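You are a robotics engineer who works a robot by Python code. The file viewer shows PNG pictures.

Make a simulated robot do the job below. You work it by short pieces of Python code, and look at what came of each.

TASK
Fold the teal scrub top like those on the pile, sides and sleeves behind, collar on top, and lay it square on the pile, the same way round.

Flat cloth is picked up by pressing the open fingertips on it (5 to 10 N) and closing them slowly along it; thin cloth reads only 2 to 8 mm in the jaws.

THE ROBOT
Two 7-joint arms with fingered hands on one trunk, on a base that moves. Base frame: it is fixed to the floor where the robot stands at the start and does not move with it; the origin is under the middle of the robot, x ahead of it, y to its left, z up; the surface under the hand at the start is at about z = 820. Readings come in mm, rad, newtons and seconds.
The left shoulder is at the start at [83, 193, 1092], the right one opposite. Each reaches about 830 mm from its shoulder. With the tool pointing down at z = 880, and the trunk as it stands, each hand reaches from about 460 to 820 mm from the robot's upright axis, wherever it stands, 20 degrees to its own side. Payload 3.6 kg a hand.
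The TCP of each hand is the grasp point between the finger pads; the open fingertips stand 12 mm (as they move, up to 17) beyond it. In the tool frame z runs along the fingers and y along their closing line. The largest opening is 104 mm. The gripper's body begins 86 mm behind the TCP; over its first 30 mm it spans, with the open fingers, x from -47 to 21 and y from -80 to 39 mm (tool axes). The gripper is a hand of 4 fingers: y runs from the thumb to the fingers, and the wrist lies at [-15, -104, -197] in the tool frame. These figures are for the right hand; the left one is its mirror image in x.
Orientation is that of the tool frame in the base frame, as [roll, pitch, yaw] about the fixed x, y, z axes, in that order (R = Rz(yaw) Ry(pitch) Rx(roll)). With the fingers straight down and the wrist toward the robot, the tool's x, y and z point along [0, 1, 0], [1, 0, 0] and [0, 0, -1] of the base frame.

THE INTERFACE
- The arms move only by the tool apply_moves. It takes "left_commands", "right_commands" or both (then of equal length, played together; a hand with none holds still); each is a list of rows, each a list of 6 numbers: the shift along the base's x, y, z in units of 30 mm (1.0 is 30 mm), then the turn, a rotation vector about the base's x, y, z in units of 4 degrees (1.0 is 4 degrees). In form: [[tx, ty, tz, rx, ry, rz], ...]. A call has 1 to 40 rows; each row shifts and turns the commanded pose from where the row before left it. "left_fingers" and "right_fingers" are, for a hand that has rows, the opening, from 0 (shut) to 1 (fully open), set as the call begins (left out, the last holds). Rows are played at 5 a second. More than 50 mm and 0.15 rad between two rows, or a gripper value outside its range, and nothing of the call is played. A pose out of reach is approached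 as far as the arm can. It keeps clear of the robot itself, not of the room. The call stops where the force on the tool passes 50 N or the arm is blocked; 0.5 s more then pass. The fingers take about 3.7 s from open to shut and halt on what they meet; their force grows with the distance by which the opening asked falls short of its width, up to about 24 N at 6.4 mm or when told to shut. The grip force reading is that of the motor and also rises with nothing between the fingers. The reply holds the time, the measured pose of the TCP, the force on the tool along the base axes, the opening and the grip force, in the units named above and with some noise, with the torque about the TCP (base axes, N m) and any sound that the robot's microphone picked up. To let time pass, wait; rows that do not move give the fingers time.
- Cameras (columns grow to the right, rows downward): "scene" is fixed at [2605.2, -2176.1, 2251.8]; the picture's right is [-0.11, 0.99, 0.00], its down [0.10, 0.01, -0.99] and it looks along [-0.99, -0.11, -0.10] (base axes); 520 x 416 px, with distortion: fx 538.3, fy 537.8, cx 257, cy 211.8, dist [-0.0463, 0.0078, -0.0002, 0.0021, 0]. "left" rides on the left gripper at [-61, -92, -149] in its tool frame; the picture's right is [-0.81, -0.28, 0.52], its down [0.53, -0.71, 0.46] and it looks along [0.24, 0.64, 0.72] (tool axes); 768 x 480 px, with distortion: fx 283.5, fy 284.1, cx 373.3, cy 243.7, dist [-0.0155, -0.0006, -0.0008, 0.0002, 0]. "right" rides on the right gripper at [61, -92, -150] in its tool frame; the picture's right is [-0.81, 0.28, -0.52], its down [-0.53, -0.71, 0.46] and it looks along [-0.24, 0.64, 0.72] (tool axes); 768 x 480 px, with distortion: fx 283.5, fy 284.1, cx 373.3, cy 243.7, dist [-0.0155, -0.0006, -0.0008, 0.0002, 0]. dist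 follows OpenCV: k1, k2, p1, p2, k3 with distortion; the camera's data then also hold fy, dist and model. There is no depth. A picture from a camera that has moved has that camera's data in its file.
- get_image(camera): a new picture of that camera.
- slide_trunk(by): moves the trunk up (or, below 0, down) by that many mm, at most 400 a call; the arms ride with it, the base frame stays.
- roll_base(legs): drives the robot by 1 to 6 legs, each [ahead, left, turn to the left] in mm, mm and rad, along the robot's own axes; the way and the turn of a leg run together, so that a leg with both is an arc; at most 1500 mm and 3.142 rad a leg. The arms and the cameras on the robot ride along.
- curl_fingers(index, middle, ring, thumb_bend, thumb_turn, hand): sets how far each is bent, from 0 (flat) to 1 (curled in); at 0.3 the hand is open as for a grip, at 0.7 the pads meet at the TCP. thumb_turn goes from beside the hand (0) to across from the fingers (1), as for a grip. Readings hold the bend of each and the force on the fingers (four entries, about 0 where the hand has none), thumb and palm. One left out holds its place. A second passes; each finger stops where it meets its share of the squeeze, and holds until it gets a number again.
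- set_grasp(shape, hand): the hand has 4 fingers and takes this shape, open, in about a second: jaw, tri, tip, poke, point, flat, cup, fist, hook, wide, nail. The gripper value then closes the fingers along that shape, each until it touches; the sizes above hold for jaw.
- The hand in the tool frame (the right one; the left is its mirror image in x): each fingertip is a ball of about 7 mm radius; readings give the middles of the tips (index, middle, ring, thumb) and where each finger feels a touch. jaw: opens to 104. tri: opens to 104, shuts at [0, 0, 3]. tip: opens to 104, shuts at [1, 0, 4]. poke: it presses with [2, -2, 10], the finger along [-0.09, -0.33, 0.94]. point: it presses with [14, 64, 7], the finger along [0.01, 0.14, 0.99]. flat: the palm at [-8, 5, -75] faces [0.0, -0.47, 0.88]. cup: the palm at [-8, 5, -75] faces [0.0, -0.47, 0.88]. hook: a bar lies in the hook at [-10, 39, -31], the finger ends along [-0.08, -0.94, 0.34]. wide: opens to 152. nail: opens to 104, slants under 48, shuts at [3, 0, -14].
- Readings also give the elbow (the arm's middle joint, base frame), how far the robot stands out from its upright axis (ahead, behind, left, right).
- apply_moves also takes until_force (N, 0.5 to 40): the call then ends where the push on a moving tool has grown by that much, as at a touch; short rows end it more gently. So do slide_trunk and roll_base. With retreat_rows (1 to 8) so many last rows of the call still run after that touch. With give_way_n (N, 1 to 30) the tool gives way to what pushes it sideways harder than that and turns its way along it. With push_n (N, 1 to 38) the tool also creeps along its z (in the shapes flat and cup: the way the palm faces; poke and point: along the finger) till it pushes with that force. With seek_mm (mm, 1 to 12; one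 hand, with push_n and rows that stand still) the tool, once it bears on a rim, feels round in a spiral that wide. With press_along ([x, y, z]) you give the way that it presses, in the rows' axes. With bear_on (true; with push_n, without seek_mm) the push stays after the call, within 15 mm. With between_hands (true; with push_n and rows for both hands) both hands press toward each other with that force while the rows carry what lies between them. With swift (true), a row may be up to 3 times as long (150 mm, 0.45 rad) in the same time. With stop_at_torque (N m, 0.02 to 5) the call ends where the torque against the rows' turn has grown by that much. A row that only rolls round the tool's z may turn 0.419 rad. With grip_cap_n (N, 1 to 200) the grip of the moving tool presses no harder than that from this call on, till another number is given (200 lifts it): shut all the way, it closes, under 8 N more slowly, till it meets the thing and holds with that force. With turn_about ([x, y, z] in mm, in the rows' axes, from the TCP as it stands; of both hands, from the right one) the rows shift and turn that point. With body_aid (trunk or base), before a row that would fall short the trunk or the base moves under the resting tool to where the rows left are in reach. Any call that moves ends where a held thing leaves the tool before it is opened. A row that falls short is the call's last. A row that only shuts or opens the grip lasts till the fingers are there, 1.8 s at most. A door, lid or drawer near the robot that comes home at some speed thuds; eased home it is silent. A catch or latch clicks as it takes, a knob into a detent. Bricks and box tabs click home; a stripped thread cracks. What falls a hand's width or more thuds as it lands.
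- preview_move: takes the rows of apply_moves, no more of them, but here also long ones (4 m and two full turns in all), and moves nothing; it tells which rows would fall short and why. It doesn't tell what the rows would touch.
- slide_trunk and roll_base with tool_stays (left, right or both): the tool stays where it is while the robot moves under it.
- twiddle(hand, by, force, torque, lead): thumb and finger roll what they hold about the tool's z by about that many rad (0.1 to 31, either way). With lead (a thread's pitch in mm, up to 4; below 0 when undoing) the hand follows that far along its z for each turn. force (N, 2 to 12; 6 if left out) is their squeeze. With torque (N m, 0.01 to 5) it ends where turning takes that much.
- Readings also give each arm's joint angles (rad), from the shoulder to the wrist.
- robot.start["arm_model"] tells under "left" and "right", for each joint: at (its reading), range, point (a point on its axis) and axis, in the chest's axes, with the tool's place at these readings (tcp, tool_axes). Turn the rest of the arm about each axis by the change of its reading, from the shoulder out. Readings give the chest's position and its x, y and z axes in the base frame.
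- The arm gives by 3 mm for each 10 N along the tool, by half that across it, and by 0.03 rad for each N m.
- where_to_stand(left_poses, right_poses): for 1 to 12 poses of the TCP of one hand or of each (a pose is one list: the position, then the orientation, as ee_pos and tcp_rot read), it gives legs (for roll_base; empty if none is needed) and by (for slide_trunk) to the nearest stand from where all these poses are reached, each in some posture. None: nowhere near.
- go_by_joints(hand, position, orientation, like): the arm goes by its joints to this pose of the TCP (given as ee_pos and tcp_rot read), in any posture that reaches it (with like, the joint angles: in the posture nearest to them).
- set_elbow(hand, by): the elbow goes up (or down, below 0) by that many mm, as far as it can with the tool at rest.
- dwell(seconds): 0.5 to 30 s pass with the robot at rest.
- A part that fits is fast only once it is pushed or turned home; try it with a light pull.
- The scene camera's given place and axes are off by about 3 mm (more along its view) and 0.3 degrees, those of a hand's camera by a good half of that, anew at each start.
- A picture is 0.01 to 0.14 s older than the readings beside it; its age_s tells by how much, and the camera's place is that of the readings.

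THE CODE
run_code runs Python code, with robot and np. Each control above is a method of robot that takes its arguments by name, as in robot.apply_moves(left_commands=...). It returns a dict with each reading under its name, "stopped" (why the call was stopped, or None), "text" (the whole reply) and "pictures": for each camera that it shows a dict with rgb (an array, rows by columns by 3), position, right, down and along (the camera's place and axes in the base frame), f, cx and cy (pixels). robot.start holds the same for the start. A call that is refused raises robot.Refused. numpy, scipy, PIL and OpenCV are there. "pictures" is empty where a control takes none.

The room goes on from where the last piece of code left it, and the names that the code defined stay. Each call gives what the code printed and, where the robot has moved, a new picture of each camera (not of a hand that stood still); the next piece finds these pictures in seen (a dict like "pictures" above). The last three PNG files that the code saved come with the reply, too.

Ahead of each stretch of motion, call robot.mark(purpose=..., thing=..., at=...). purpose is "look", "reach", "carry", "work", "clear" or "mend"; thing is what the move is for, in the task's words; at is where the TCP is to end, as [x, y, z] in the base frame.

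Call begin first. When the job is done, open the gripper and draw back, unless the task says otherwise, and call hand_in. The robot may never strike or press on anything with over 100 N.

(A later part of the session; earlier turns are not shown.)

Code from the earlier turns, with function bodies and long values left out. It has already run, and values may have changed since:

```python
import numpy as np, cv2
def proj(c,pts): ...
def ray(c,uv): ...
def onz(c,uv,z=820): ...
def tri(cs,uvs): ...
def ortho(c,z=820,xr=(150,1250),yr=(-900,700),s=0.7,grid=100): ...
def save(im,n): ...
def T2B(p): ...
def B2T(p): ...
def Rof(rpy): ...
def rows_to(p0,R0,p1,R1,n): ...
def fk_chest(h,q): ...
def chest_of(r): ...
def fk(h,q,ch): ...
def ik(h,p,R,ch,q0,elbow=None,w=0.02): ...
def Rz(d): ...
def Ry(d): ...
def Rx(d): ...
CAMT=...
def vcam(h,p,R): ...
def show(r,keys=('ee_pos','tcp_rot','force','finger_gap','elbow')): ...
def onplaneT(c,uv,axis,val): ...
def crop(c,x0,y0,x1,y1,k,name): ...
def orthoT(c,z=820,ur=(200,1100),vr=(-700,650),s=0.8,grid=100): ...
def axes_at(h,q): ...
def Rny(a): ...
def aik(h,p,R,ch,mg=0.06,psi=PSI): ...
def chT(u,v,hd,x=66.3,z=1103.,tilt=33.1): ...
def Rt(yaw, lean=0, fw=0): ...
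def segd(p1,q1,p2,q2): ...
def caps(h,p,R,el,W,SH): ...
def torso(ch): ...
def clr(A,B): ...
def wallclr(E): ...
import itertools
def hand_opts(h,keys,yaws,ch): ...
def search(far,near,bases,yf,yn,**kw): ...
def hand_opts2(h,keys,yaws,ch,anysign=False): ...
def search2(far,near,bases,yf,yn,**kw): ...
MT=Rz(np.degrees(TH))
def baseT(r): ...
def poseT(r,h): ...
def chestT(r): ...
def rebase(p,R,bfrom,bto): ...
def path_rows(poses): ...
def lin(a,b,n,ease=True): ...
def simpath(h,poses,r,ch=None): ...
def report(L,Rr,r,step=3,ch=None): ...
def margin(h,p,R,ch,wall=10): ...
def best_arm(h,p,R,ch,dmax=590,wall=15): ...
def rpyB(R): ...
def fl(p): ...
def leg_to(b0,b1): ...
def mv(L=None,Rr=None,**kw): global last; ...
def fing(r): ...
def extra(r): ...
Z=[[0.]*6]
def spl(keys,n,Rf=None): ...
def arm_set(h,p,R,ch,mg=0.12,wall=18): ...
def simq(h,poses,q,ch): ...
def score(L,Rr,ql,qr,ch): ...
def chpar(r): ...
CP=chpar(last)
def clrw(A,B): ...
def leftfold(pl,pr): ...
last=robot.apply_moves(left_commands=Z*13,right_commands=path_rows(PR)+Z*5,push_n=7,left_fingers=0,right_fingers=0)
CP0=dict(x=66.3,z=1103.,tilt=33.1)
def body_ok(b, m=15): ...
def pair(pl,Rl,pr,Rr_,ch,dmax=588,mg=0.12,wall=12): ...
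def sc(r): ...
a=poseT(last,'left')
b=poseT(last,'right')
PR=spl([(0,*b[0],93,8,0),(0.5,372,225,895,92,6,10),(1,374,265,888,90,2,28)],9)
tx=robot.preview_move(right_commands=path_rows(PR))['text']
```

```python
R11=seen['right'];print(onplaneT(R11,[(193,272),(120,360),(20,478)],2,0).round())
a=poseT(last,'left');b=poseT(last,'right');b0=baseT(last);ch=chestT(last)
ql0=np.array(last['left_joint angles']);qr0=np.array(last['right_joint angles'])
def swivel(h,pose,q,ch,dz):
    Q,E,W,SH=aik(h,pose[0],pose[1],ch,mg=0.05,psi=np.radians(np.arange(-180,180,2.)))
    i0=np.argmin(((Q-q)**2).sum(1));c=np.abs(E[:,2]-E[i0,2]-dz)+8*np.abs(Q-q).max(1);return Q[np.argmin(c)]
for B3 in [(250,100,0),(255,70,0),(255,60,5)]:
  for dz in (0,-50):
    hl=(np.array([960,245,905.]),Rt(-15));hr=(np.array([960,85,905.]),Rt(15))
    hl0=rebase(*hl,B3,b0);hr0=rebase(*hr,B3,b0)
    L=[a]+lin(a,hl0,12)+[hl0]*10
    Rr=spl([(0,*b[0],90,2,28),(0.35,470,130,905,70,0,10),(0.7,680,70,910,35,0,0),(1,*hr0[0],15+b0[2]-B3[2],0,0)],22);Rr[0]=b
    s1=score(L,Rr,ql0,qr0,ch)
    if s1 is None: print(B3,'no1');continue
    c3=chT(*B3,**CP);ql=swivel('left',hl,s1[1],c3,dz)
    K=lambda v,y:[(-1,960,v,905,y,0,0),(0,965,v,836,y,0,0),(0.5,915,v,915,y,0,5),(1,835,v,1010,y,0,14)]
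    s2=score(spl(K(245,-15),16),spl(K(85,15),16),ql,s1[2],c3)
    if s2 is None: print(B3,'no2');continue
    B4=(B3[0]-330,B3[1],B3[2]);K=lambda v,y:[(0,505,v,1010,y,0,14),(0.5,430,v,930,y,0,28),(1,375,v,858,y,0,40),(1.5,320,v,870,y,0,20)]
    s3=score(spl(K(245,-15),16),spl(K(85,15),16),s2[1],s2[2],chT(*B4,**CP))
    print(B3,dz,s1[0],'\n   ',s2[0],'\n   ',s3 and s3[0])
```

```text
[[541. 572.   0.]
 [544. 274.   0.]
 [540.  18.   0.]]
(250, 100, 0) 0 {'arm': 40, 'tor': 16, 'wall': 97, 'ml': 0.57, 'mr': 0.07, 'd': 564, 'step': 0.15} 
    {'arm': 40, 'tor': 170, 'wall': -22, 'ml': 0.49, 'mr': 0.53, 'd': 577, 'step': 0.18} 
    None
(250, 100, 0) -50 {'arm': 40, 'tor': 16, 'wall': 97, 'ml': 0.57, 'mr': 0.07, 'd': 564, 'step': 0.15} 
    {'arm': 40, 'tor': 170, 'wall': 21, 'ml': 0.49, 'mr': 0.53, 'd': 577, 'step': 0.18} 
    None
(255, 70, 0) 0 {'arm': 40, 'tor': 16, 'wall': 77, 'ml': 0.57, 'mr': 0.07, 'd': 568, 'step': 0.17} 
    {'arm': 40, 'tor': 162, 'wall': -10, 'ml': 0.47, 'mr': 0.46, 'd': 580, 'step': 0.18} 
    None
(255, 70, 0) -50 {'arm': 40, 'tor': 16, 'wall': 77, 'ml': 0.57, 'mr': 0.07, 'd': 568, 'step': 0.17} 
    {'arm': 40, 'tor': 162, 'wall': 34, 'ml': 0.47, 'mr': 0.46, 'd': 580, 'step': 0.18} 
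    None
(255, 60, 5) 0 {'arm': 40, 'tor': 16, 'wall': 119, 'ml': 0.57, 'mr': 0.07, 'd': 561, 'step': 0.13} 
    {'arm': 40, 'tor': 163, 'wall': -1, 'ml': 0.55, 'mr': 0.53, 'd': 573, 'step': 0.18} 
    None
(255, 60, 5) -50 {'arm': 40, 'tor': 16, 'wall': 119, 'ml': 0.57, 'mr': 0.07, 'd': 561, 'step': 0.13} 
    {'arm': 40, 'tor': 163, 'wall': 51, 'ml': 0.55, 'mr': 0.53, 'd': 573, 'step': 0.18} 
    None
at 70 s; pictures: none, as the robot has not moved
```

```python
B3=np.array([255,68,3.])
hl0=rebase(*hl,B3,b0);hr0=rebase(*hr,B3,b0);print(hl0[0],hr0[0])
PL=[a]+lin(a,hl0,12)+[hl0]*10
PR=spl([(0,*b[0],90,2,28),(0.35,490,150,905,70,0,10),(0.7,690,70,910,35,0,0),(1,*hr0[0],15+b0[2]-B3[2],0,0)],22);PR[0]=b
s1=score(PL,PR,ql0,qr0,ch);print(s1[0])
c3=chT(*B3,**CP);ql=swivel('left',hl,s1[1],c3,-50)
K=lambda v,y:[(-1,960,v,905,y,0,0),(0,965,v,836,y,0,0),(0.5,922,v,910,y,0,5),(1,860,v,995,y,0,14)]
s2=score(spl(K(245,-15),16),spl(K(85,15),16),ql,s1[2],c3);print(s2[0])
K=lambda v,y:[(0,435,v,995,y,0,14),(0.5,400,v,920,y,0,28),(1,375,v,858,y,0,38),(1.5,320,v,870,y,0,20)]
s3=score(spl(K(245,-15),16),spl(K(85,15),16),s2[1],s2[2],chT(B3[0]-425,B3[1],B3[2],**CP));print(s3 and s3[0])
tx=robot.preview_move(left_commands=path_rows(PL),right_commands=path_rows(PR))['text'];print(tx[:300])
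if tx.startswith('every') and s3:
    robot.mark(purpose='reach',thing='shoulders of the scrub top',at=fl(T2B(hl[0])))
    mv(PL,PR,left_fingers=0.36,right_fingers=0.36);show(last)
```

```text
[826.75896173 221.47410229 905.        ] [815.24671298  61.88880181 905.        ]
{'arm': 40, 'tor': 16, 'wall': 104, 'ml': 0.57, 'mr': 0.14, 'd': 558, 'step': 0.12}
{'arm': 40, 'tor': 192, 'wall': 49, 'ml': 0.62, 'mr': 0.56, 'd': 570, 'step': 0.16}
{'arm': 40, 'tor': 159, 'wall': 18, 'ml': 0.24, 'mr': 0.34, 'd': 413, 'step': 0.15}
every row is in reach
left fingertips at the last pose, as now bent (base frame): [[877.0, -7.0, 901.0], [887.0, 7.0, 901.0], [897.0, 21.0, 905.0], [829.0, 32.0, 902.0]]
right fingertips at the last pose, as now bent (base frame): [[831.0, -132.0, 900.0], [831.0, -149.0, 900.0], [830.0, -166.0, 904.
t 74.8 stopped None
left T [827.  221.3 905.6] elbT [ 471.  393. 1099.] {'tcp_rot': [3.14, 0.002, 0.997], 'force': [0.1, 0.0, 0.1], 'finger_gap': 36.0, 'gripper_force': 0.1, 'joint angles': [1.787, 0.447, -1.237, 1.011, 1.103, -0.983, 0.248]}
right T [815.2  62.7 904.6] elbT [ 479. -139. 1101.] {'tcp_rot': [-3.142, -0.002, 1.522], 'force': [-0.2, 0.4, 0.3], 'finger_gap': 38.2, 'gripper_force': 0.2, 'joint angles': [1.817, 0.209, -1.312, 0.976, 0.911, -1.049, 0.604]}
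[130.8, 66.0, -0.264] [780.0, 260.0, 380.0, 300.0] [181.0, 54.5, 1178.6] [-403.0, 133.0]
at 75 s; pictures: scene, right, left
```

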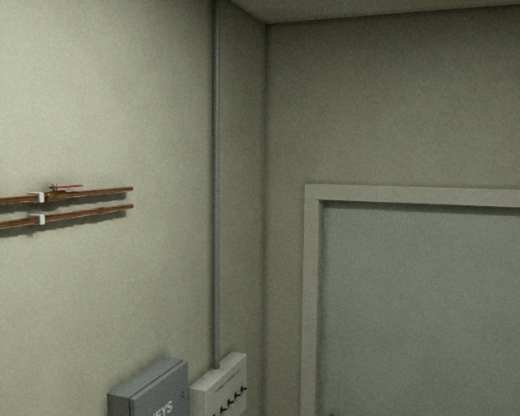

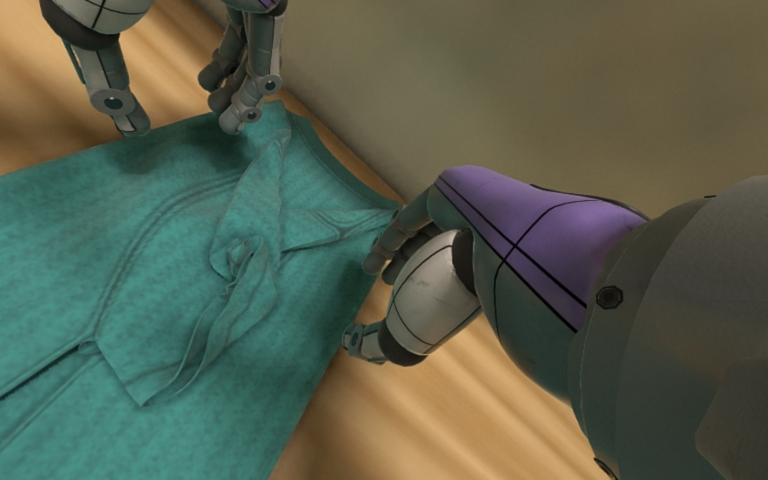

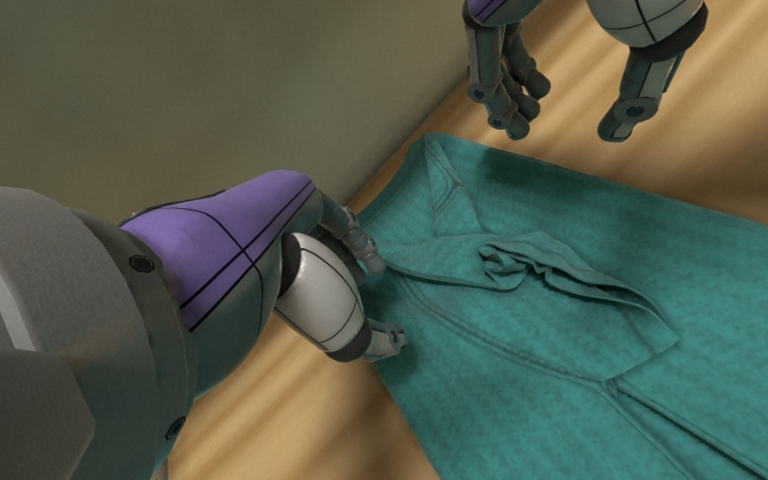

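```python
L12,R12=seen['left'],seen['right']
B3=np.array([245,68,3.])
last=robot.roll_base(legs=[leg_to(baseT(last),B3)]);show(last);print(baseT(last))
```

```text
t 76.4 stopped None
left T [949.7 244.5 904.9] elbT [ 582.  390. 1099.] {'tcp_rot': [3.14, 0.002, 1.068], 'force': [0.2, -0.1, -0.1], 'finger_gap': 36.0, 'gripper_force': 0.1, 'joint angles': [1.785, 0.449, -1.237, 1.014, 1.103, -0.983, 0.25]}
right T [949.4  84.8 903.8] elbT [ 628. -141. 1101.] {'tcp_rot': [3.14, 0.0, 1.595], 'force': [-0.1, 0.1, 0.1], 'finger_gap': 38.2, 'gripper_force': 0.1, 'joint angles': [1.815, 0.213, -1.314, 0.981, 0.908, -1.049, 0.606]}
[251.2, 6.4, -0.195] [780.0, 260.0, 380.0, 310.0] [304.9, -1.9, 1178.6] [-402.0, 134.0]
[242.18998631  66.98067282   2.82732299]
at 76 s; pictures: scene, right, left
```

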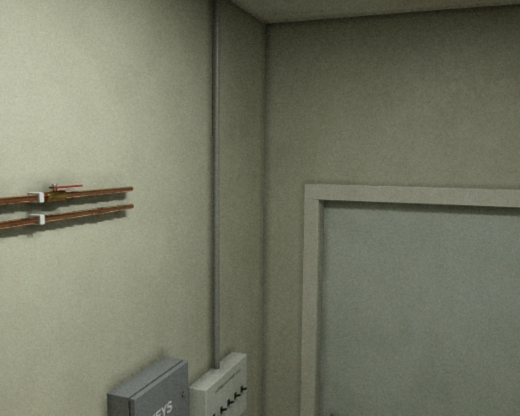

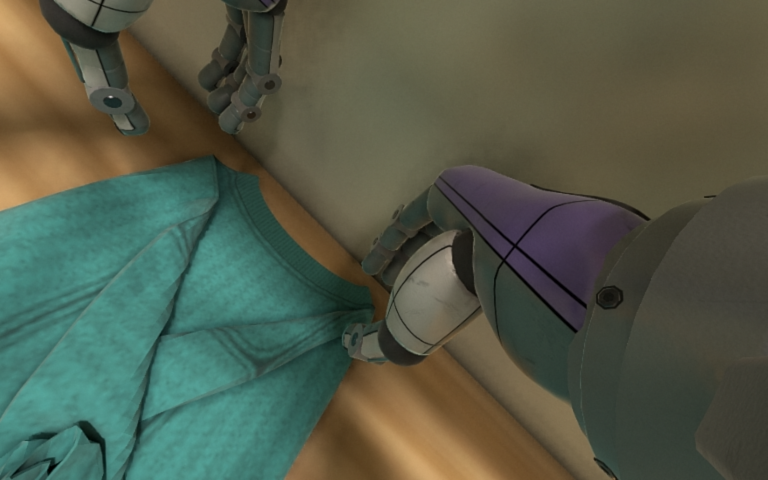

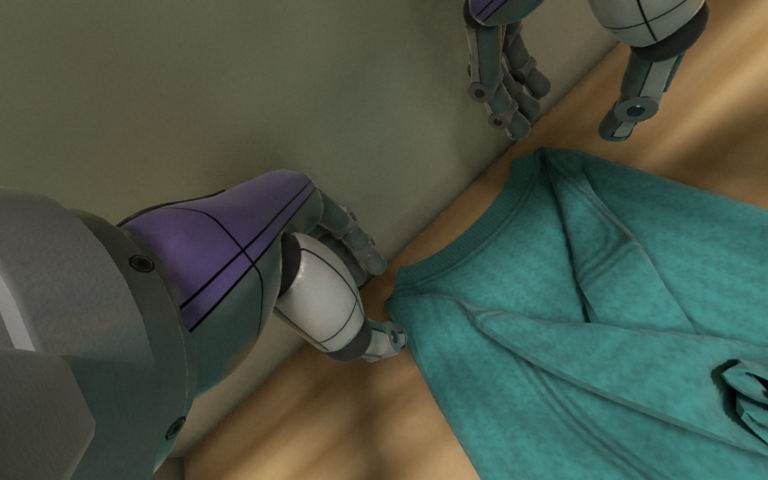

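```python
L13,R13=seen['left'],seen['right']
save(np.hstack([orthoT(L13,824,ur=(780,1060),vr=(0,330),s=2,grid=50),orthoT(R13,824,ur=(780,1060),vr=(0,330),s=2,grid=50)]),'ol.png')
for nm,a_,b_ in [('l neck',(400,267),(258,177)),('l corner',(385,302),(213,155)),('r neck',(513,160),(368,288)),('r corner',(542,148),(373,309))]:
    p,e=tri([L13,R13],[a_,b_]);print(nm,B2T(p).round(),e)
print('wall',onplaneT(L13,[(440,215),(580,78),(260,400)],2,820).round(),onplaneT(R13,[(300,203),(180,85),(520,430)],2,820).round())
```

```text
l neck [1013.  226.  827.] [0.0, 0.0]
l corner [987. 256. 839.] [0.2, 0.2]
r neck [1017.   73.  818.] [0.5, 0.5]
r corner [994.  60. 832.] [0.8, 0.8]
wall [[1030.  160.  820.]
 [1032.  -34.  820.]
 [1019.  436.  820.]] [[1032.  184.  820.]
 [1032.  352.  820.]
 [1021. -158.  820.]]
at 76 s; pictures: ol.png
```

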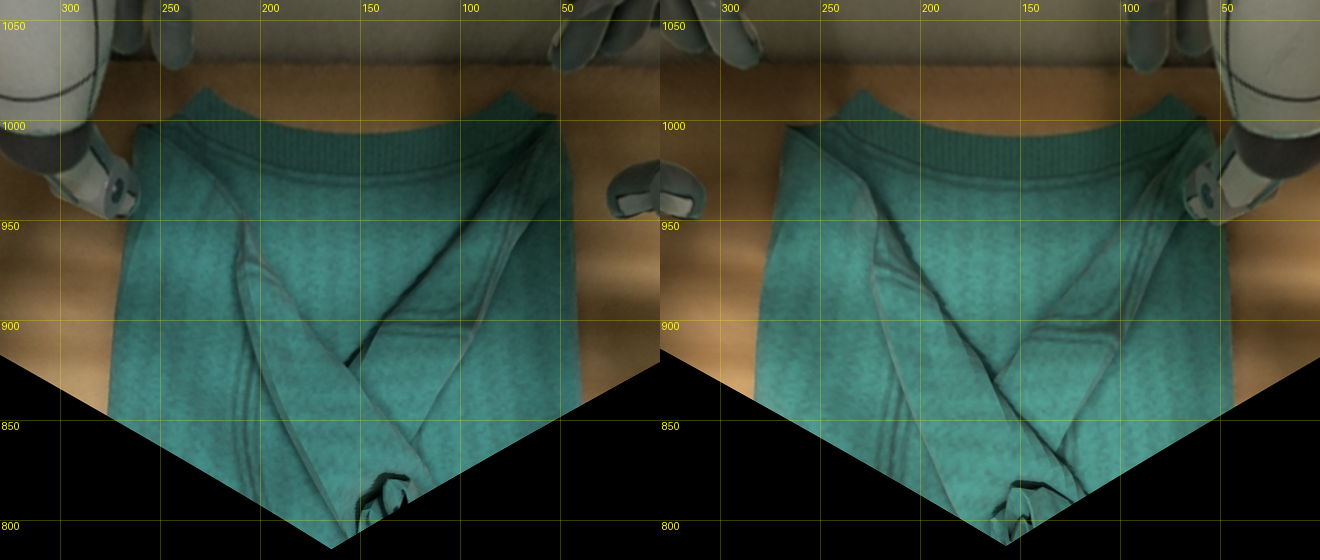

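```python
def in_tool(c,uv,pose,x):
    d=(B2T(ray(c,uv)))@pose[1];p=(B2T(c['position'])-pose[0])@pose[1];t=(x-p[0])/d[:,0];return p+d*t[:,None]
b=poseT(last,'right');a=poseT(last,'left')
kn=in_tool(L13,[(469,92),(467,50),(463,10),(489,122)],b,13);print(kn.round())
gl=(np.array([961,240,843.]),Rt(-12));gr=(np.array([963,78,843.]),Rt(12))
if kn[:,1].max()<52:
    robot.mark(purpose='reach',thing='shoulders of the scrub top',at=fl(T2B(gl[0])))
    last=robot.set_elbow(hand='left',by=-50);show(last)
    a=poseT(last,'left');b=poseT(last,'right')
    mv([a]+lin(a,gl,7),[b]+lin(b,gr,7));show(last)
    last=robot.apply_moves(left_commands=Z*8,right_commands=Z*8,push_n=8);show(last);fing(last)
```

```text
[[ 13.  50. -32.]
 [ 13.  43. -60.]
 [ 13.  39. -80.]
 [ 13.  42.  -8.]]
t 77.6 stopped None
left T [949.5 244.7 905.5] elbT [ 577.  361. 1050.] {'tcp_rot': [3.14, 0.004, 1.068], 'force': [0.1, 0.0, 0.0], 'finger_gap': 36.0, 'gripper_force': 0.0, 'joint angles': [1.587, 0.325, -0.733, 1.014, 0.763, -1.176, 0.086]}
right T [949.1  85.  904.4] elbT [ 629. -141. 1101.] {'tcp_rot': [3.14, 0.0, 1.595], 'force': [0.0, 0.1, 0.2], 'finger_gap': 38.2, 'gripper_force': 0.2, 'joint angles': [1.817, 0.213, -1.312, 0.983, 0.908, -1.049, 0.606]}
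[251.7, 6.2, -0.195] [780.0, 260.0, 350.0, 310.0] [304.6, -1.8, 1178.3] [-402.0, 134.0]
t 79.4 stopped None
left T [960.4 240.2 842.8] elbT [ 579.  336. 1037.] {'tcp_rot': [-3.138, -0.002, 1.115], 'force': [0.0, 0.2, 0.2], 'finger_gap': 36.0, 'gripper_force': 0.0, 'joint angles': [1.55, 0.243, -0.752, 0.824, 0.705, -1.016, 0.077]}
right T [962.6  77.9 843.7] elbT [ 623. -116. 1076.] {'tcp_rot': [-3.138, -0.003, 1.538], 'force': [0.0, 0.3, 0.3], 'finger_gap': 38.2, 'gripper_force': 0.1, 'joint angles': [1.738, 0.127, -1.314, 0.77, 0.859, -0.922, 0.588]}
[251.7, 6.2, -0.195] [790.0, 260.0, 320.0, 280.0] [304.6, -1.7, 1178.3] [-402.0, 134.0]
t 81.6 stopped None
left T [960.2 239.6 834.5] elbT [ 579.  332. 1035.] {'tcp_rot': [-3.138, -0.003, 1.115], 'force': [-0.6, -0.2, 8.5], 'finger_gap': 39.5, 'gripper_force': 0.0, 'joint angles': [1.545, 0.232, -0.75, 0.791, 0.703, -0.99, 0.063]}
right T [962.4  77.8 834.6] elbT [ 622. -109. 1073.] {'tcp_rot': [-3.136, -0.003, 1.538], 'force': [-0.2, -1.4, 7.0], 'finger_gap': 38.0, 'gripper_force': 0.1, 'joint angles': [1.726, 0.108, -1.311, 0.726, 0.86, -0.897, 0.567]}
[251.6, 6.2, -0.195] [790.0, 260.0, 320.0, 270.0] [303.1, -1.7, 1178.4] [-402.0, 134.0]
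left ff [0.0, 0.0, 0.0, 0.0, 0.1, 0.0] tips [[-6.6, 25.2, 3.0], [10.7, 26.4, 4.2], [28.0, 26.5, 0.1], [-0.1, -26.9, 3.0]] bend [0.56, 0.56, 0.55, 0.55, 1.0]
right ff [0.1, 0.0, 0.1, 0.0, 0.0, 0.0] tips [[6.1, 25.7, 4.1], [-11.3, 25.6, 4.3], [-28.4, 25.9, 0.5], [-0.1, -26.0, 3.3]] bend [0.56, 0.56, 0.56, 0.55, 1.0]
at 82 s; pictures: scene, right, left
```

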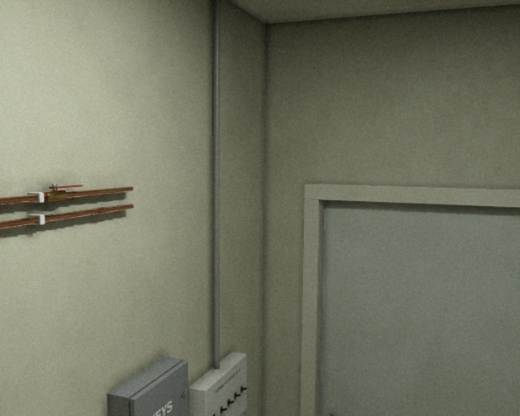

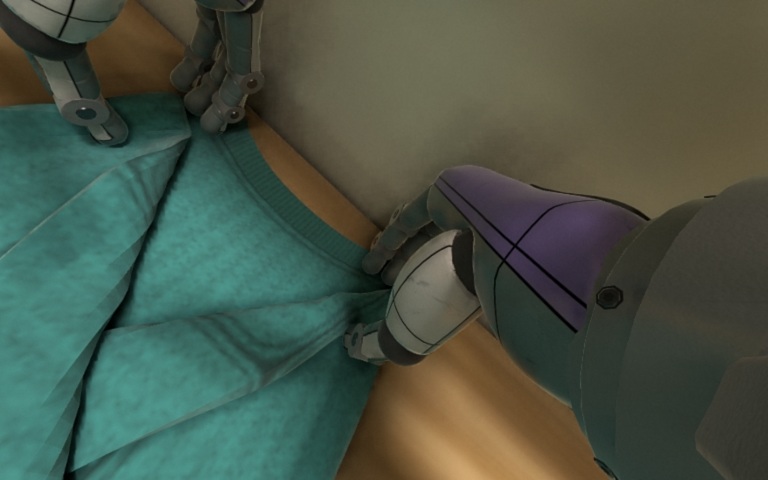

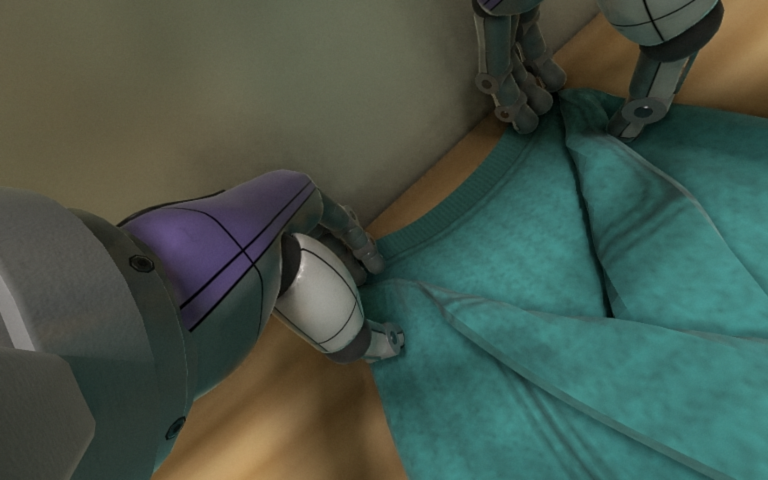

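```python
a=poseT(last,'left');b=poseT(last,'right')
robot.mark(purpose='work',thing='pinch the shoulders of the scrub top',at=fl(T2B(a[0]+[-16,0,0])))
PL=[a]+lin(a,(a[0]+[-16,2,0],a[1]),7,False);PR=[b]+lin(b,(b[0]+[-16,-2,0],b[1]),7,False)
last=robot.apply_moves(left_commands=path_rows(PL)+Z*5,right_commands=path_rows(PR)+Z*5,push_n=8,left_fingers=0,right_fingers=0);show(last)
Lp=robot.get_image(camera='left')['pictures']['left'];save(Lp['rgb'],'z.png')
a=poseT(last,'left');b=poseT(last,'right')
K=lambda p,y,dv:[(0,*p,y,0,0),(0.5,912,p[1]+dv,908,y,0,5),(1,855,p[1]+dv,995,y,0,14)]
PL=spl(K(a[0],-12,2),14);PR=spl(K(b[0],12,-2),14);PL[0]=a;PR[0]=b
report(PL,PR,last,7)
robot.mark(purpose='work',thing='fold the collar half of the scrub top over the hem half',at=fl(T2B([372,242,858])))
mv(PL,PR);show(last)
```

```text
t 84.7 stopped None
left T [947.  241.2 833.4] elbT [ 567.  348. 1021.] {'tcp_rot': [3.133, -0.002, 1.114], 'force': [2.1, -0.7, 8.7], 'finger_gap': 10.2, 'gripper_force': 24.3, 'joint angles': [1.484, 0.288, -0.747, 0.939, 0.682, -1.023, 0.12]}
right T [947.   77.2 835.4] elbT [ 620. -133. 1066.] {'tcp_rot': [3.14, -0.005, 1.538], 'force': [0.7, -0.2, 7.3], 'finger_gap': 0.0, 'gripper_force': 24.3, 'joint angles': [1.702, 0.185, -1.319, 0.902, 0.803, -0.946, 0.668]}
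[251.7, 6.3, -0.195] [770.0, 260.0, 340.0, 300.0] [303.4, -1.5, 1178.4] [-402.0, 134.0]
0 L el [ 566.  349. 1021.] [ 1.5  0.3 -0.7  0.9  0.7 -1.   0.1] R el [ 618. -134. 1066.] [ 1.7  0.2 -1.3  0.9  0.8 -0.9  0.7] clr 34
7 L el [ 542.  392. 1012.] [ 1.4  0.4 -0.7  1.4  0.6 -1.2  0.3] R el [ 615. -187. 1080.] [ 1.7  0.4 -1.3  1.4  0.7 -1.2  0.9] clr 37
14 L el [ 516.  429. 1009.] [ 1.3  0.6 -0.6  1.8  0.6 -1.4  0.4] R el [ 609. -225. 1099.] [ 1.8  0.5 -1.2  1.8  0.6 -1.4  1. ] clr 37
t 88.2 stopped None
left T [853.2 244.1 989. ] elbT [ 515.  436. 1014.] {'tcp_rot': [2.911, -0.051, 1.127], 'force': [0.0, -0.9, -0.4], 'finger_gap': 5.2, 'gripper_force': 24.0, 'joint angles': [1.356, 0.592, -0.623, 1.852, 0.599, -1.389, 0.454]}
right T [854.4  73.7 989.7] elbT [ 610. -227. 1105.] {'tcp_rot': [2.907, 0.051, 1.522], 'force': [0.3, 1.2, -0.4], 'finger_gap': 0.0, 'gripper_force': 23.7, 'joint angles': [1.806, 0.494, -1.288, 1.803, 0.585, -1.396, 1.079]}
[251.6, 6.3, -0.195] [660.0, 260.0, 430.0, 380.0] [304.6, -1.7, 1178.7] [-402.0, 134.0]
at 89 s; pictures: scene, right, left, z.png
```

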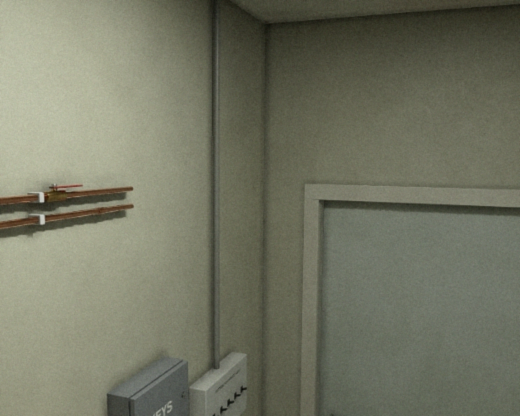

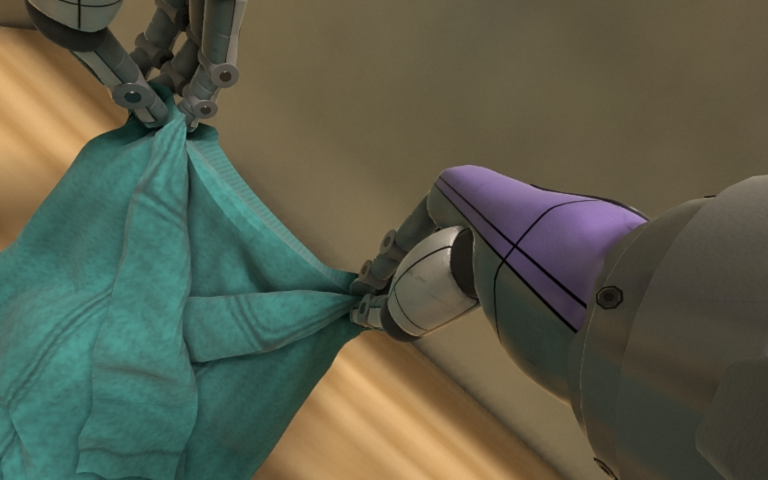

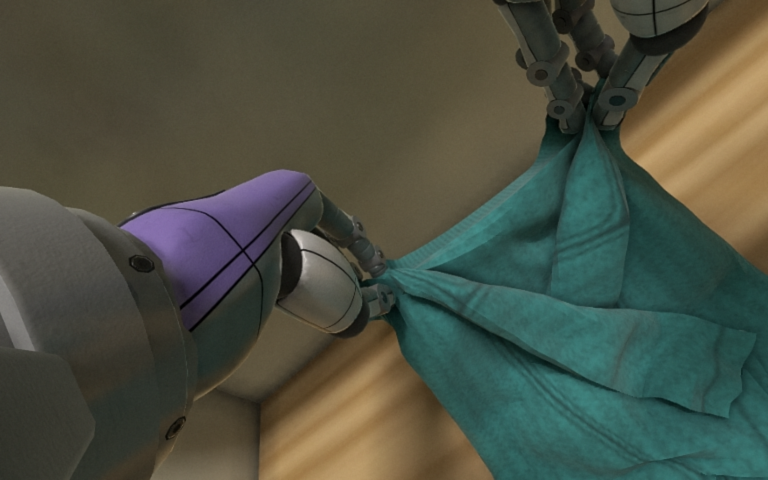

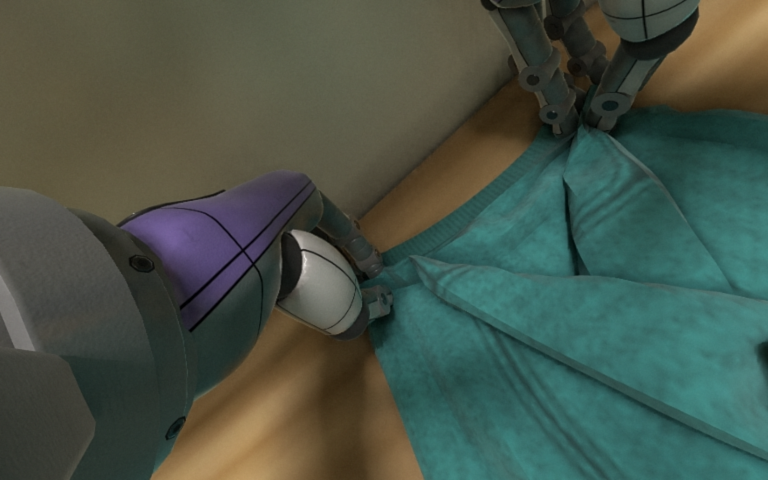

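```python
b0=baseT(last);B4=b0+[-420,9,0]
last=robot.roll_base(legs=[leg_to(b0,B4)]);show(last);print(baseT(last))
```

```text
t 91.2 stopped None
left T [438.4 252.3 988.1] elbT [  99.  444. 1013.] {'tcp_rot': [2.911, -0.051, 1.129], 'force': [0.2, -0.8, -0.3], 'finger_gap': 5.2, 'gripper_force': 23.8, 'joint angles': [1.354, 0.592, -0.623, 1.854, 0.599, -1.389, 0.454]}
right T [440.1  82.1 989.1] elbT [ 196. -219. 1105.] {'tcp_rot': [2.909, 0.051, 1.524], 'force': [0.6, 0.9, -0.3], 'finger_gap': 0.0, 'gripper_force': 24.0, 'joint angles': [1.806, 0.492, -1.288, 1.801, 0.586, -1.395, 1.077]}
[-143.3, 116.1, -0.193] [660.0, 260.0, 430.0, 380.0] [-95.7, 106.0, 1178.7] [-403.0, 134.0]
[-167.13050965   77.98392618    2.94191455]
at 91 s; pictures: scene, right, left
```

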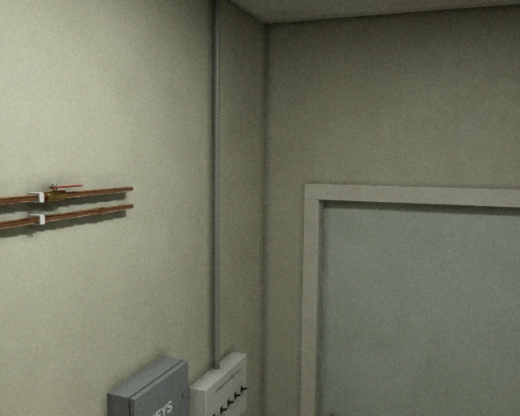

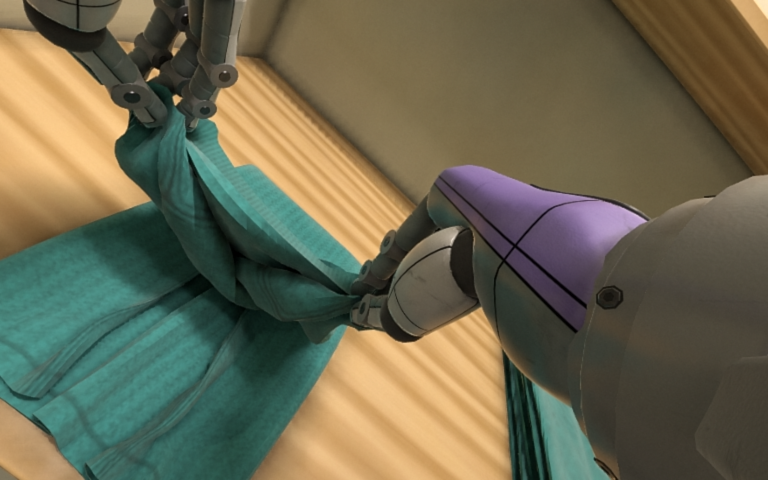

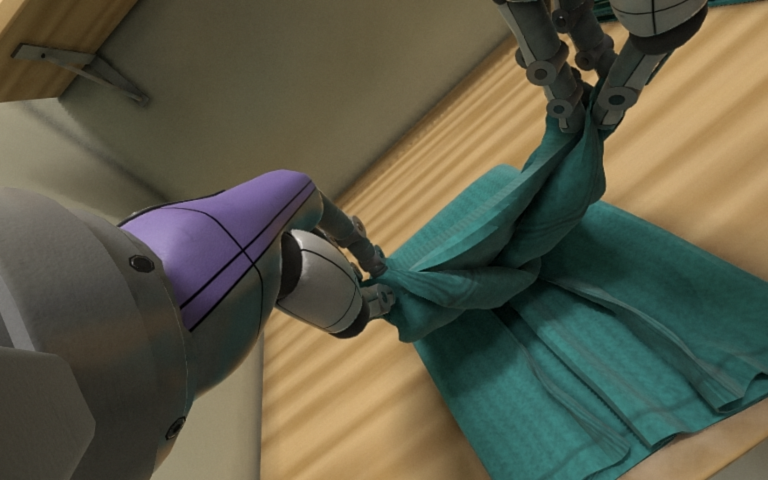

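```python
L14,R14=seen['left'],seen['right']
save(np.hstack([orthoT(L14,826,ur=(260,760),vr=(-30,370),s=1.5,grid=50),orthoT(R14,826,ur=(260,760),vr=(-30,370),s=1.5,grid=50)]),'ol.png')
print('shelf front',onplaneT(R14,[(708,0),(768,75)],2,1340).round(),'back',onplaneT(R14,[(613,0),(758,175)],0,1030).round(),onplaneT(L14,[(0,35),(35,0)],2,1340).round())
print('fold',onplaneT(L14,[(500,165),(440,215)],2,835).round(),onplaneT(R14,[(250,166),(330,235)],2,835).round())
```

```text
shelf front [[ 821.  -10. 1340.]
 [ 817. -129. 1340.]] back [[1030.   46. 1348.]
 [1030. -395. 1351.]] [[ 808.  403. 1340.]
 [ 820.  347. 1340.]]
fold [[649.  41. 835.]
 [656. 154. 835.]] [[656. 291. 835.]
 [661. 134. 835.]]
at 91 s; pictures: ol.png
```

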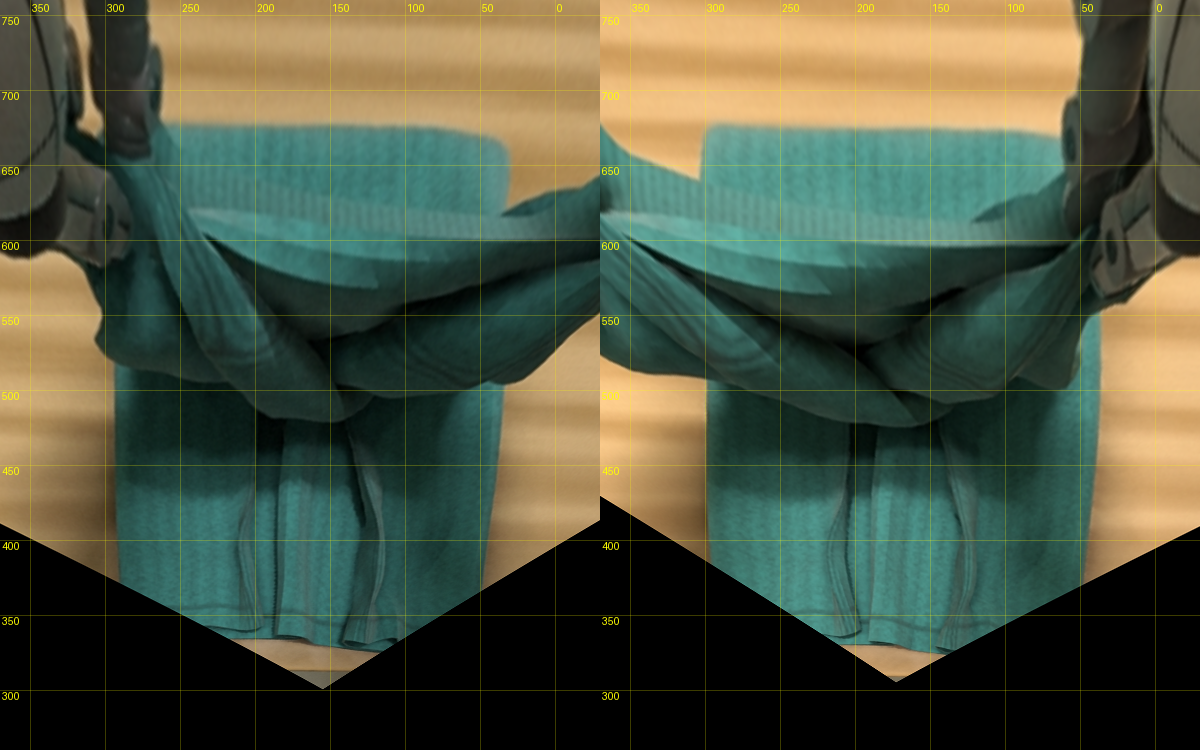

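```python
a=poseT(last,'left');b=poseT(last,'right')
K=lambda p,y,v:[(0,*p,y,0,14),(0.5,402,(p[1]+v)/2,915,y,0,24),(1,376,v,853,y,0,32)]
PL=spl(K(a[0],-12,255),14);PR=spl(K(b[0],12,85),14);PL[0]=a;PR[0]=b
report(PL,PR,last,7)
mv(PL,PR);show(last)
```

```text
0 L el [  99.  445. 1014.] [ 1.4  0.6 -0.6  1.9  0.6 -1.4  0.5] R el [ 196. -219. 1103.] [ 1.8  0.5 -1.3  1.8  0.6 -1.4  1.1] clr 37
7 L el [ 22. 470. 965.] [ 1.   0.7 -0.6  2.1  0.3 -1.1  0.6] R el [ 169. -235. 1045.] [ 1.6  0.5 -1.4  2.   0.1 -1.4  1.3] clr 39
14 L el [-42. 465. 932.] [ 0.7  0.7 -0.6  2.1 -0.1 -0.8  0.7] R el [ 145. -236. 1004.] [ 1.4  0.5 -1.6  2.  -0.2 -1.4  1.4] clr 39
t 95.3 stopped None
left T [375.9 255.2 853.8] elbT [-42. 464. 930.] {'tcp_rot': [2.597, -0.111, 1.142], 'force': [-0.4, -0.7, 0.7], 'finger_gap': 5.2, 'gripper_force': 24.1, 'joint angles': [0.717, 0.689, -0.586, 2.051, -0.042, -0.81, 0.688]}
right T [375.3  84.6 853.1] elbT [ 145. -236. 1006.] {'tcp_rot': [2.595, 0.11, 1.506], 'force': [0.8, 1.7, 0.4], 'finger_gap': 0.0, 'gripper_force': 24.4, 'joint angles': [1.443, 0.545, -1.564, 1.977, -0.241, -1.361, 1.449]}
[-148.1, 116.3, -0.187] [590.0, 260.0, 460.0, 390.0] [-97.1, 106.4, 1178.7] [-403.0, 134.0]
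at 95 s; pictures: scene, right, left
```

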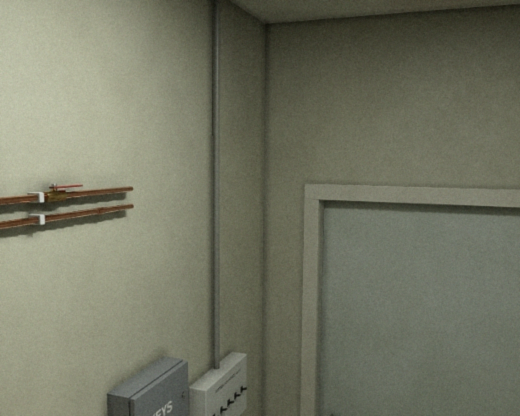

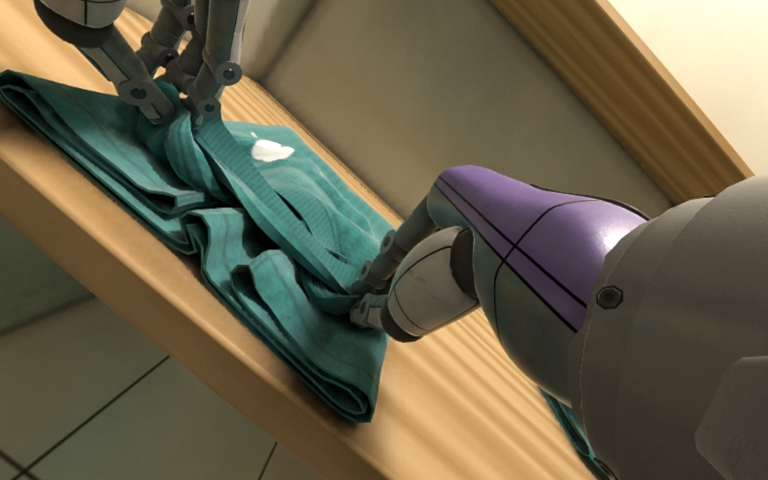

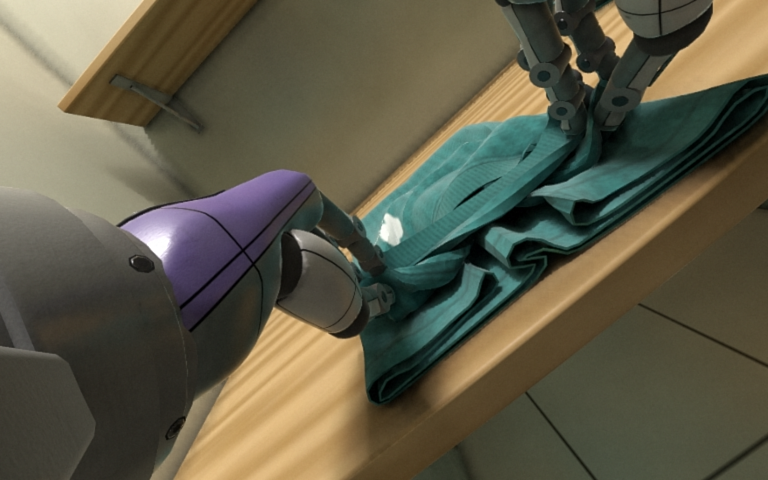

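```python
a=poseT(last,'left');b=poseT(last,'right')
K=lambda p,y:[(0,*p,y,0,32),(0.4,p[0],p[1],p[2]+3,y,0,29),(1,p[0]-8,p[1],p[2]+6,y,0,18)]
PL=spl(K(a[0],-12),8);PR=spl(K(b[0],12),8);PL[0]=a;PR[0]=b
robot.mark(purpose='work',thing='let the collar unroll onto the hem',at=fl(T2B(PL[-1][0])))
mv(PL,PR,left_fingers=0.42,right_fingers=0.42);show(last)
```

```text
t 98.2 stopped None
left T [367.4 254.6 859.4] elbT [ -5. 470. 950.] {'tcp_rot': [2.834, -0.065, 1.132], 'force': [0.3, 0.0, 0.1], 'finger_gap': 44.5, 'gripper_force': 0.0, 'joint angles': [0.888, 0.712, -0.63, 2.061, 0.279, -1.086, 0.6]}
right T [367.3  84.9 859.1] elbT [ 157. -235. 1024.] {'tcp_rot': [2.83, 0.065, 1.526], 'force': [0.3, 0.4, 0.0], 'finger_gap': 43.8, 'gripper_force': 0.2, 'joint angles': [1.506, 0.545, -1.461, 1.991, 0.127, -1.374, 1.325]}
[-148.1, 116.3, -0.187] [600.0, 260.0, 460.0, 390.0] [-97.0, 106.4, 1178.7] [-403.0, 134.0]
at 98 s; pictures: scene, right, left
```

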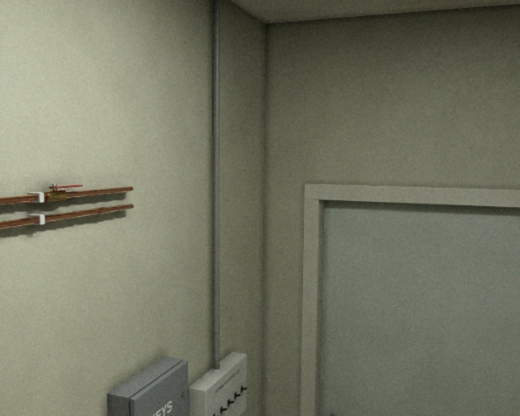

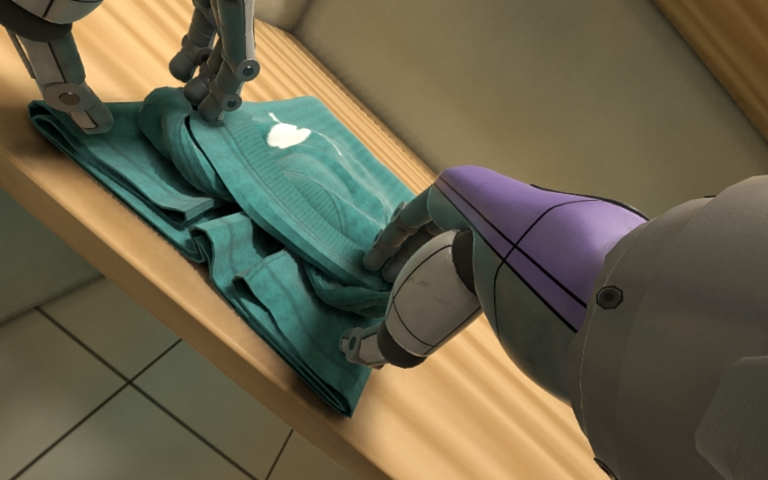

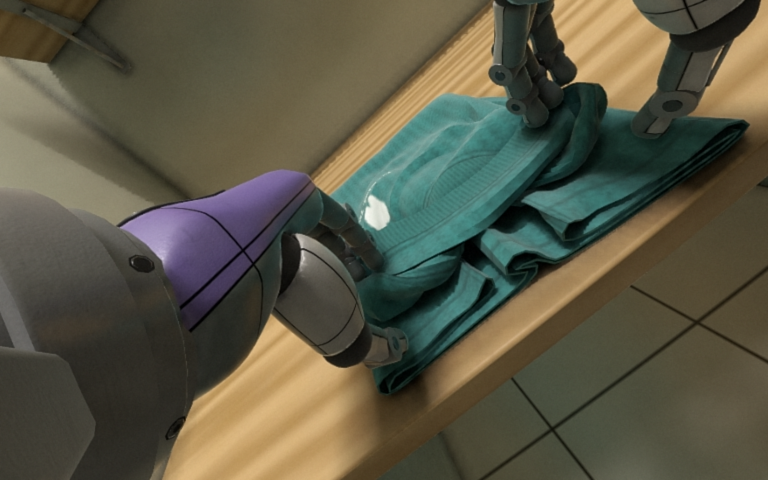

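```python
L15,R15=seen['left'],seen['right']
crop(R15,20,60,440,420,2,'z.png');crop(L15,330,60,760,400,2,'z2.png')
save(np.hstack([orthoT(L15,850,ur=(260,700),vr=(-30,370),s=1.5,grid=50),orthoT(R15,850,ur=(260,700),vr=(-30,370),s=1.5,grid=50)]),'ol.png')
for nm,a_,b_ in [('hem l',(388,393),(33,101)),('hem r',(748,122),(349,415)),('logo',(377,212),(288,136)),('flap l',(494,283),(184,221))]:
    p,e=tri([L15,R15],[a_,b_]);print(nm,B2T(p).round(),e)
```

```text
hem l [322. 277. 845.] [2.2, 2.2]
hem r [317.  56. 828.] [1.5, 1.5]
logo [464. 220. 860.] [0.3, 0.3]
flap l [338. 195. 836.] [0.1, 0.1]
at 98 s; pictures: z.png, z2.png, ol.png
```

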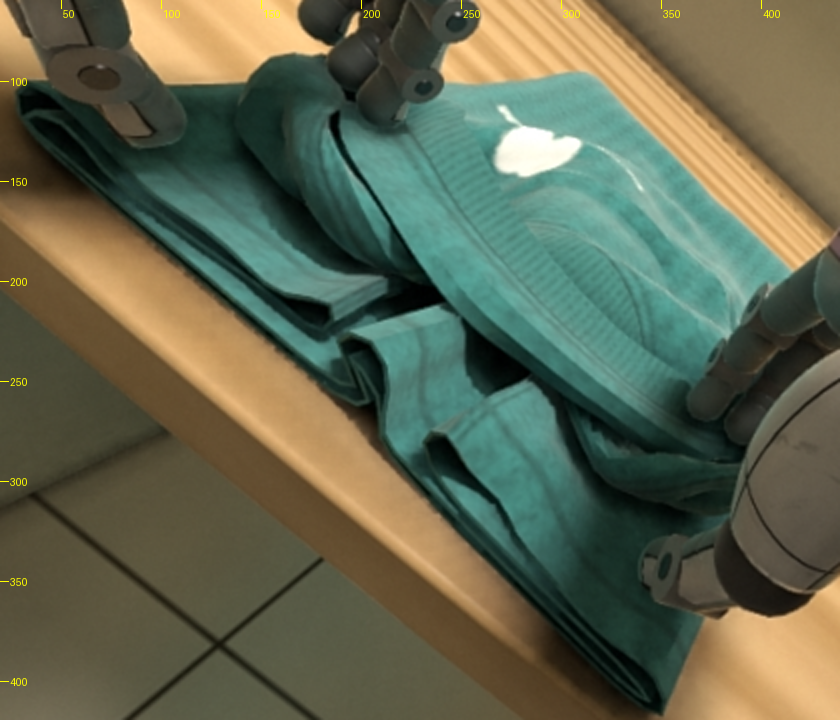

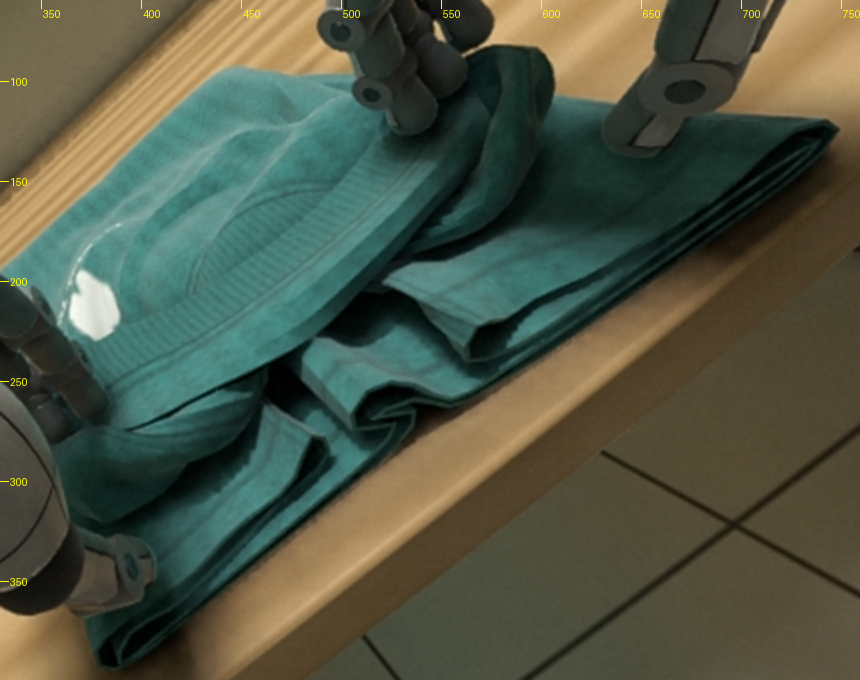

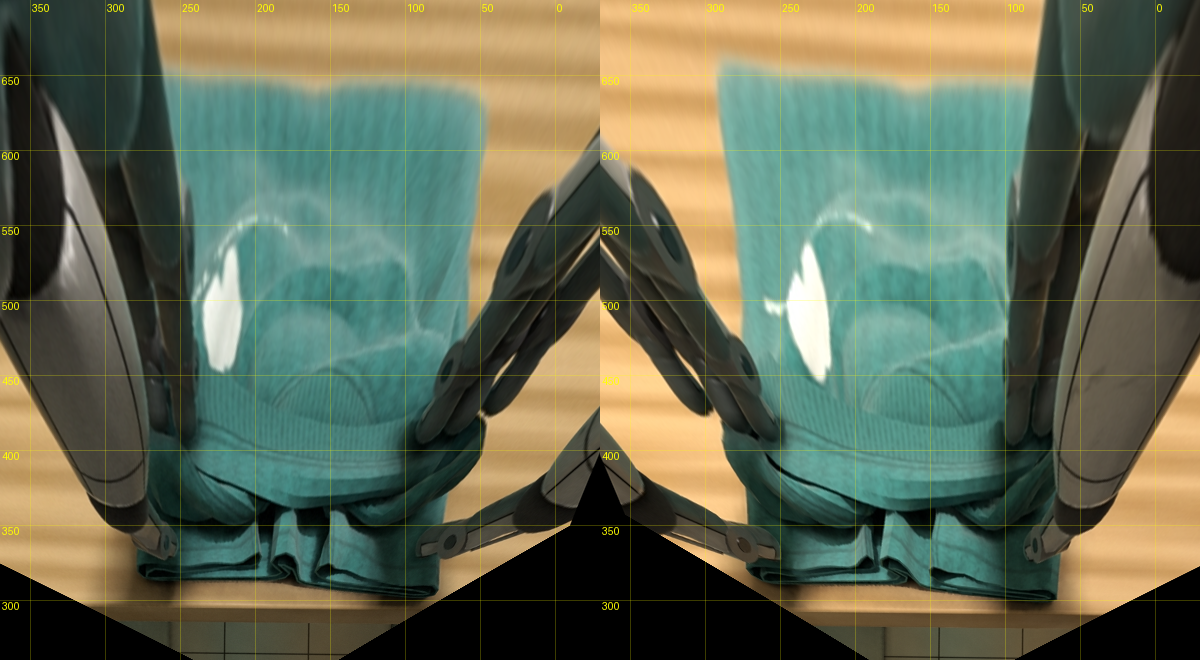

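```python
a=poseT(last,'left');b=poseT(last,'right')
K=lambda p,y,v:[(0,*p,y,0,18),(0.25,p[0]+4,p[1],874,y,0,12),(0.7,392,v,880,y,0,3),(1,394,v,856,y,0,0)]
PL=spl(K(a[0],-12,256),14);PR=spl(K(b[0],12,76),14);PL[0]=a;PR[0]=b
report(PL,PR,last,7)
robot.mark(purpose='work',thing='stroke the rolled collar flat',at=fl(T2B([255,256,856])))
mv(PL,PR,left_fingers=1,right_fingers=1);show(last)
```

```text
0 L el [ -5. 469. 950.] [ 0.9  0.7 -0.6  2.1  0.3 -1.1  0.6] R el [ 157. -236. 1025.] [ 1.5  0.5 -1.5  2.   0.1 -1.4  1.3] clr 38
7 L el [ 46. 462. 976.] [ 1.1  0.7 -0.7  1.9  0.6 -1.3  0.5] R el [ 173. -232. 1052.] [ 1.6  0.5 -1.4  1.9  0.5 -1.4  1.2] clr 45
14 L el [ 63. 450. 980.] [ 1.2  0.6 -0.7  1.8  0.6 -1.3  0.5] R el [ 176. -224. 1051.] [ 1.6  0.5 -1.4  1.7  0.6 -1.3  1.1] clr 49
t 101.6 stopped None
left T [393.9 256.2 855.8] elbT [ 60. 446. 973.] {'tcp_rot': [3.135, 0.005, 1.115], 'force': [0.3, 0.1, 0.2], 'finger_gap': 102.0, 'gripper_force': 0.1, 'joint angles': [1.152, 0.607, -0.667, 1.78, 0.621, -1.316, 0.435]}
right T [394.1  76.2 856.3] elbT [ 176. -224. 1053.] {'tcp_rot': [-3.141, 0.005, 1.536], 'force': [0.2, 0.3, 0.2], 'finger_gap': 96.0, 'gripper_force': 0.1, 'joint angles': [1.623, 0.506, -1.374, 1.742, 0.621, -1.297, 1.103]}
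[-148.1, 116.3, -0.187] [650.0, 260.0, 430.0, 380.0] [-96.9, 106.4, 1178.6] [-403.0, 134.0]
at 102 s; pictures: scene, right, left
```

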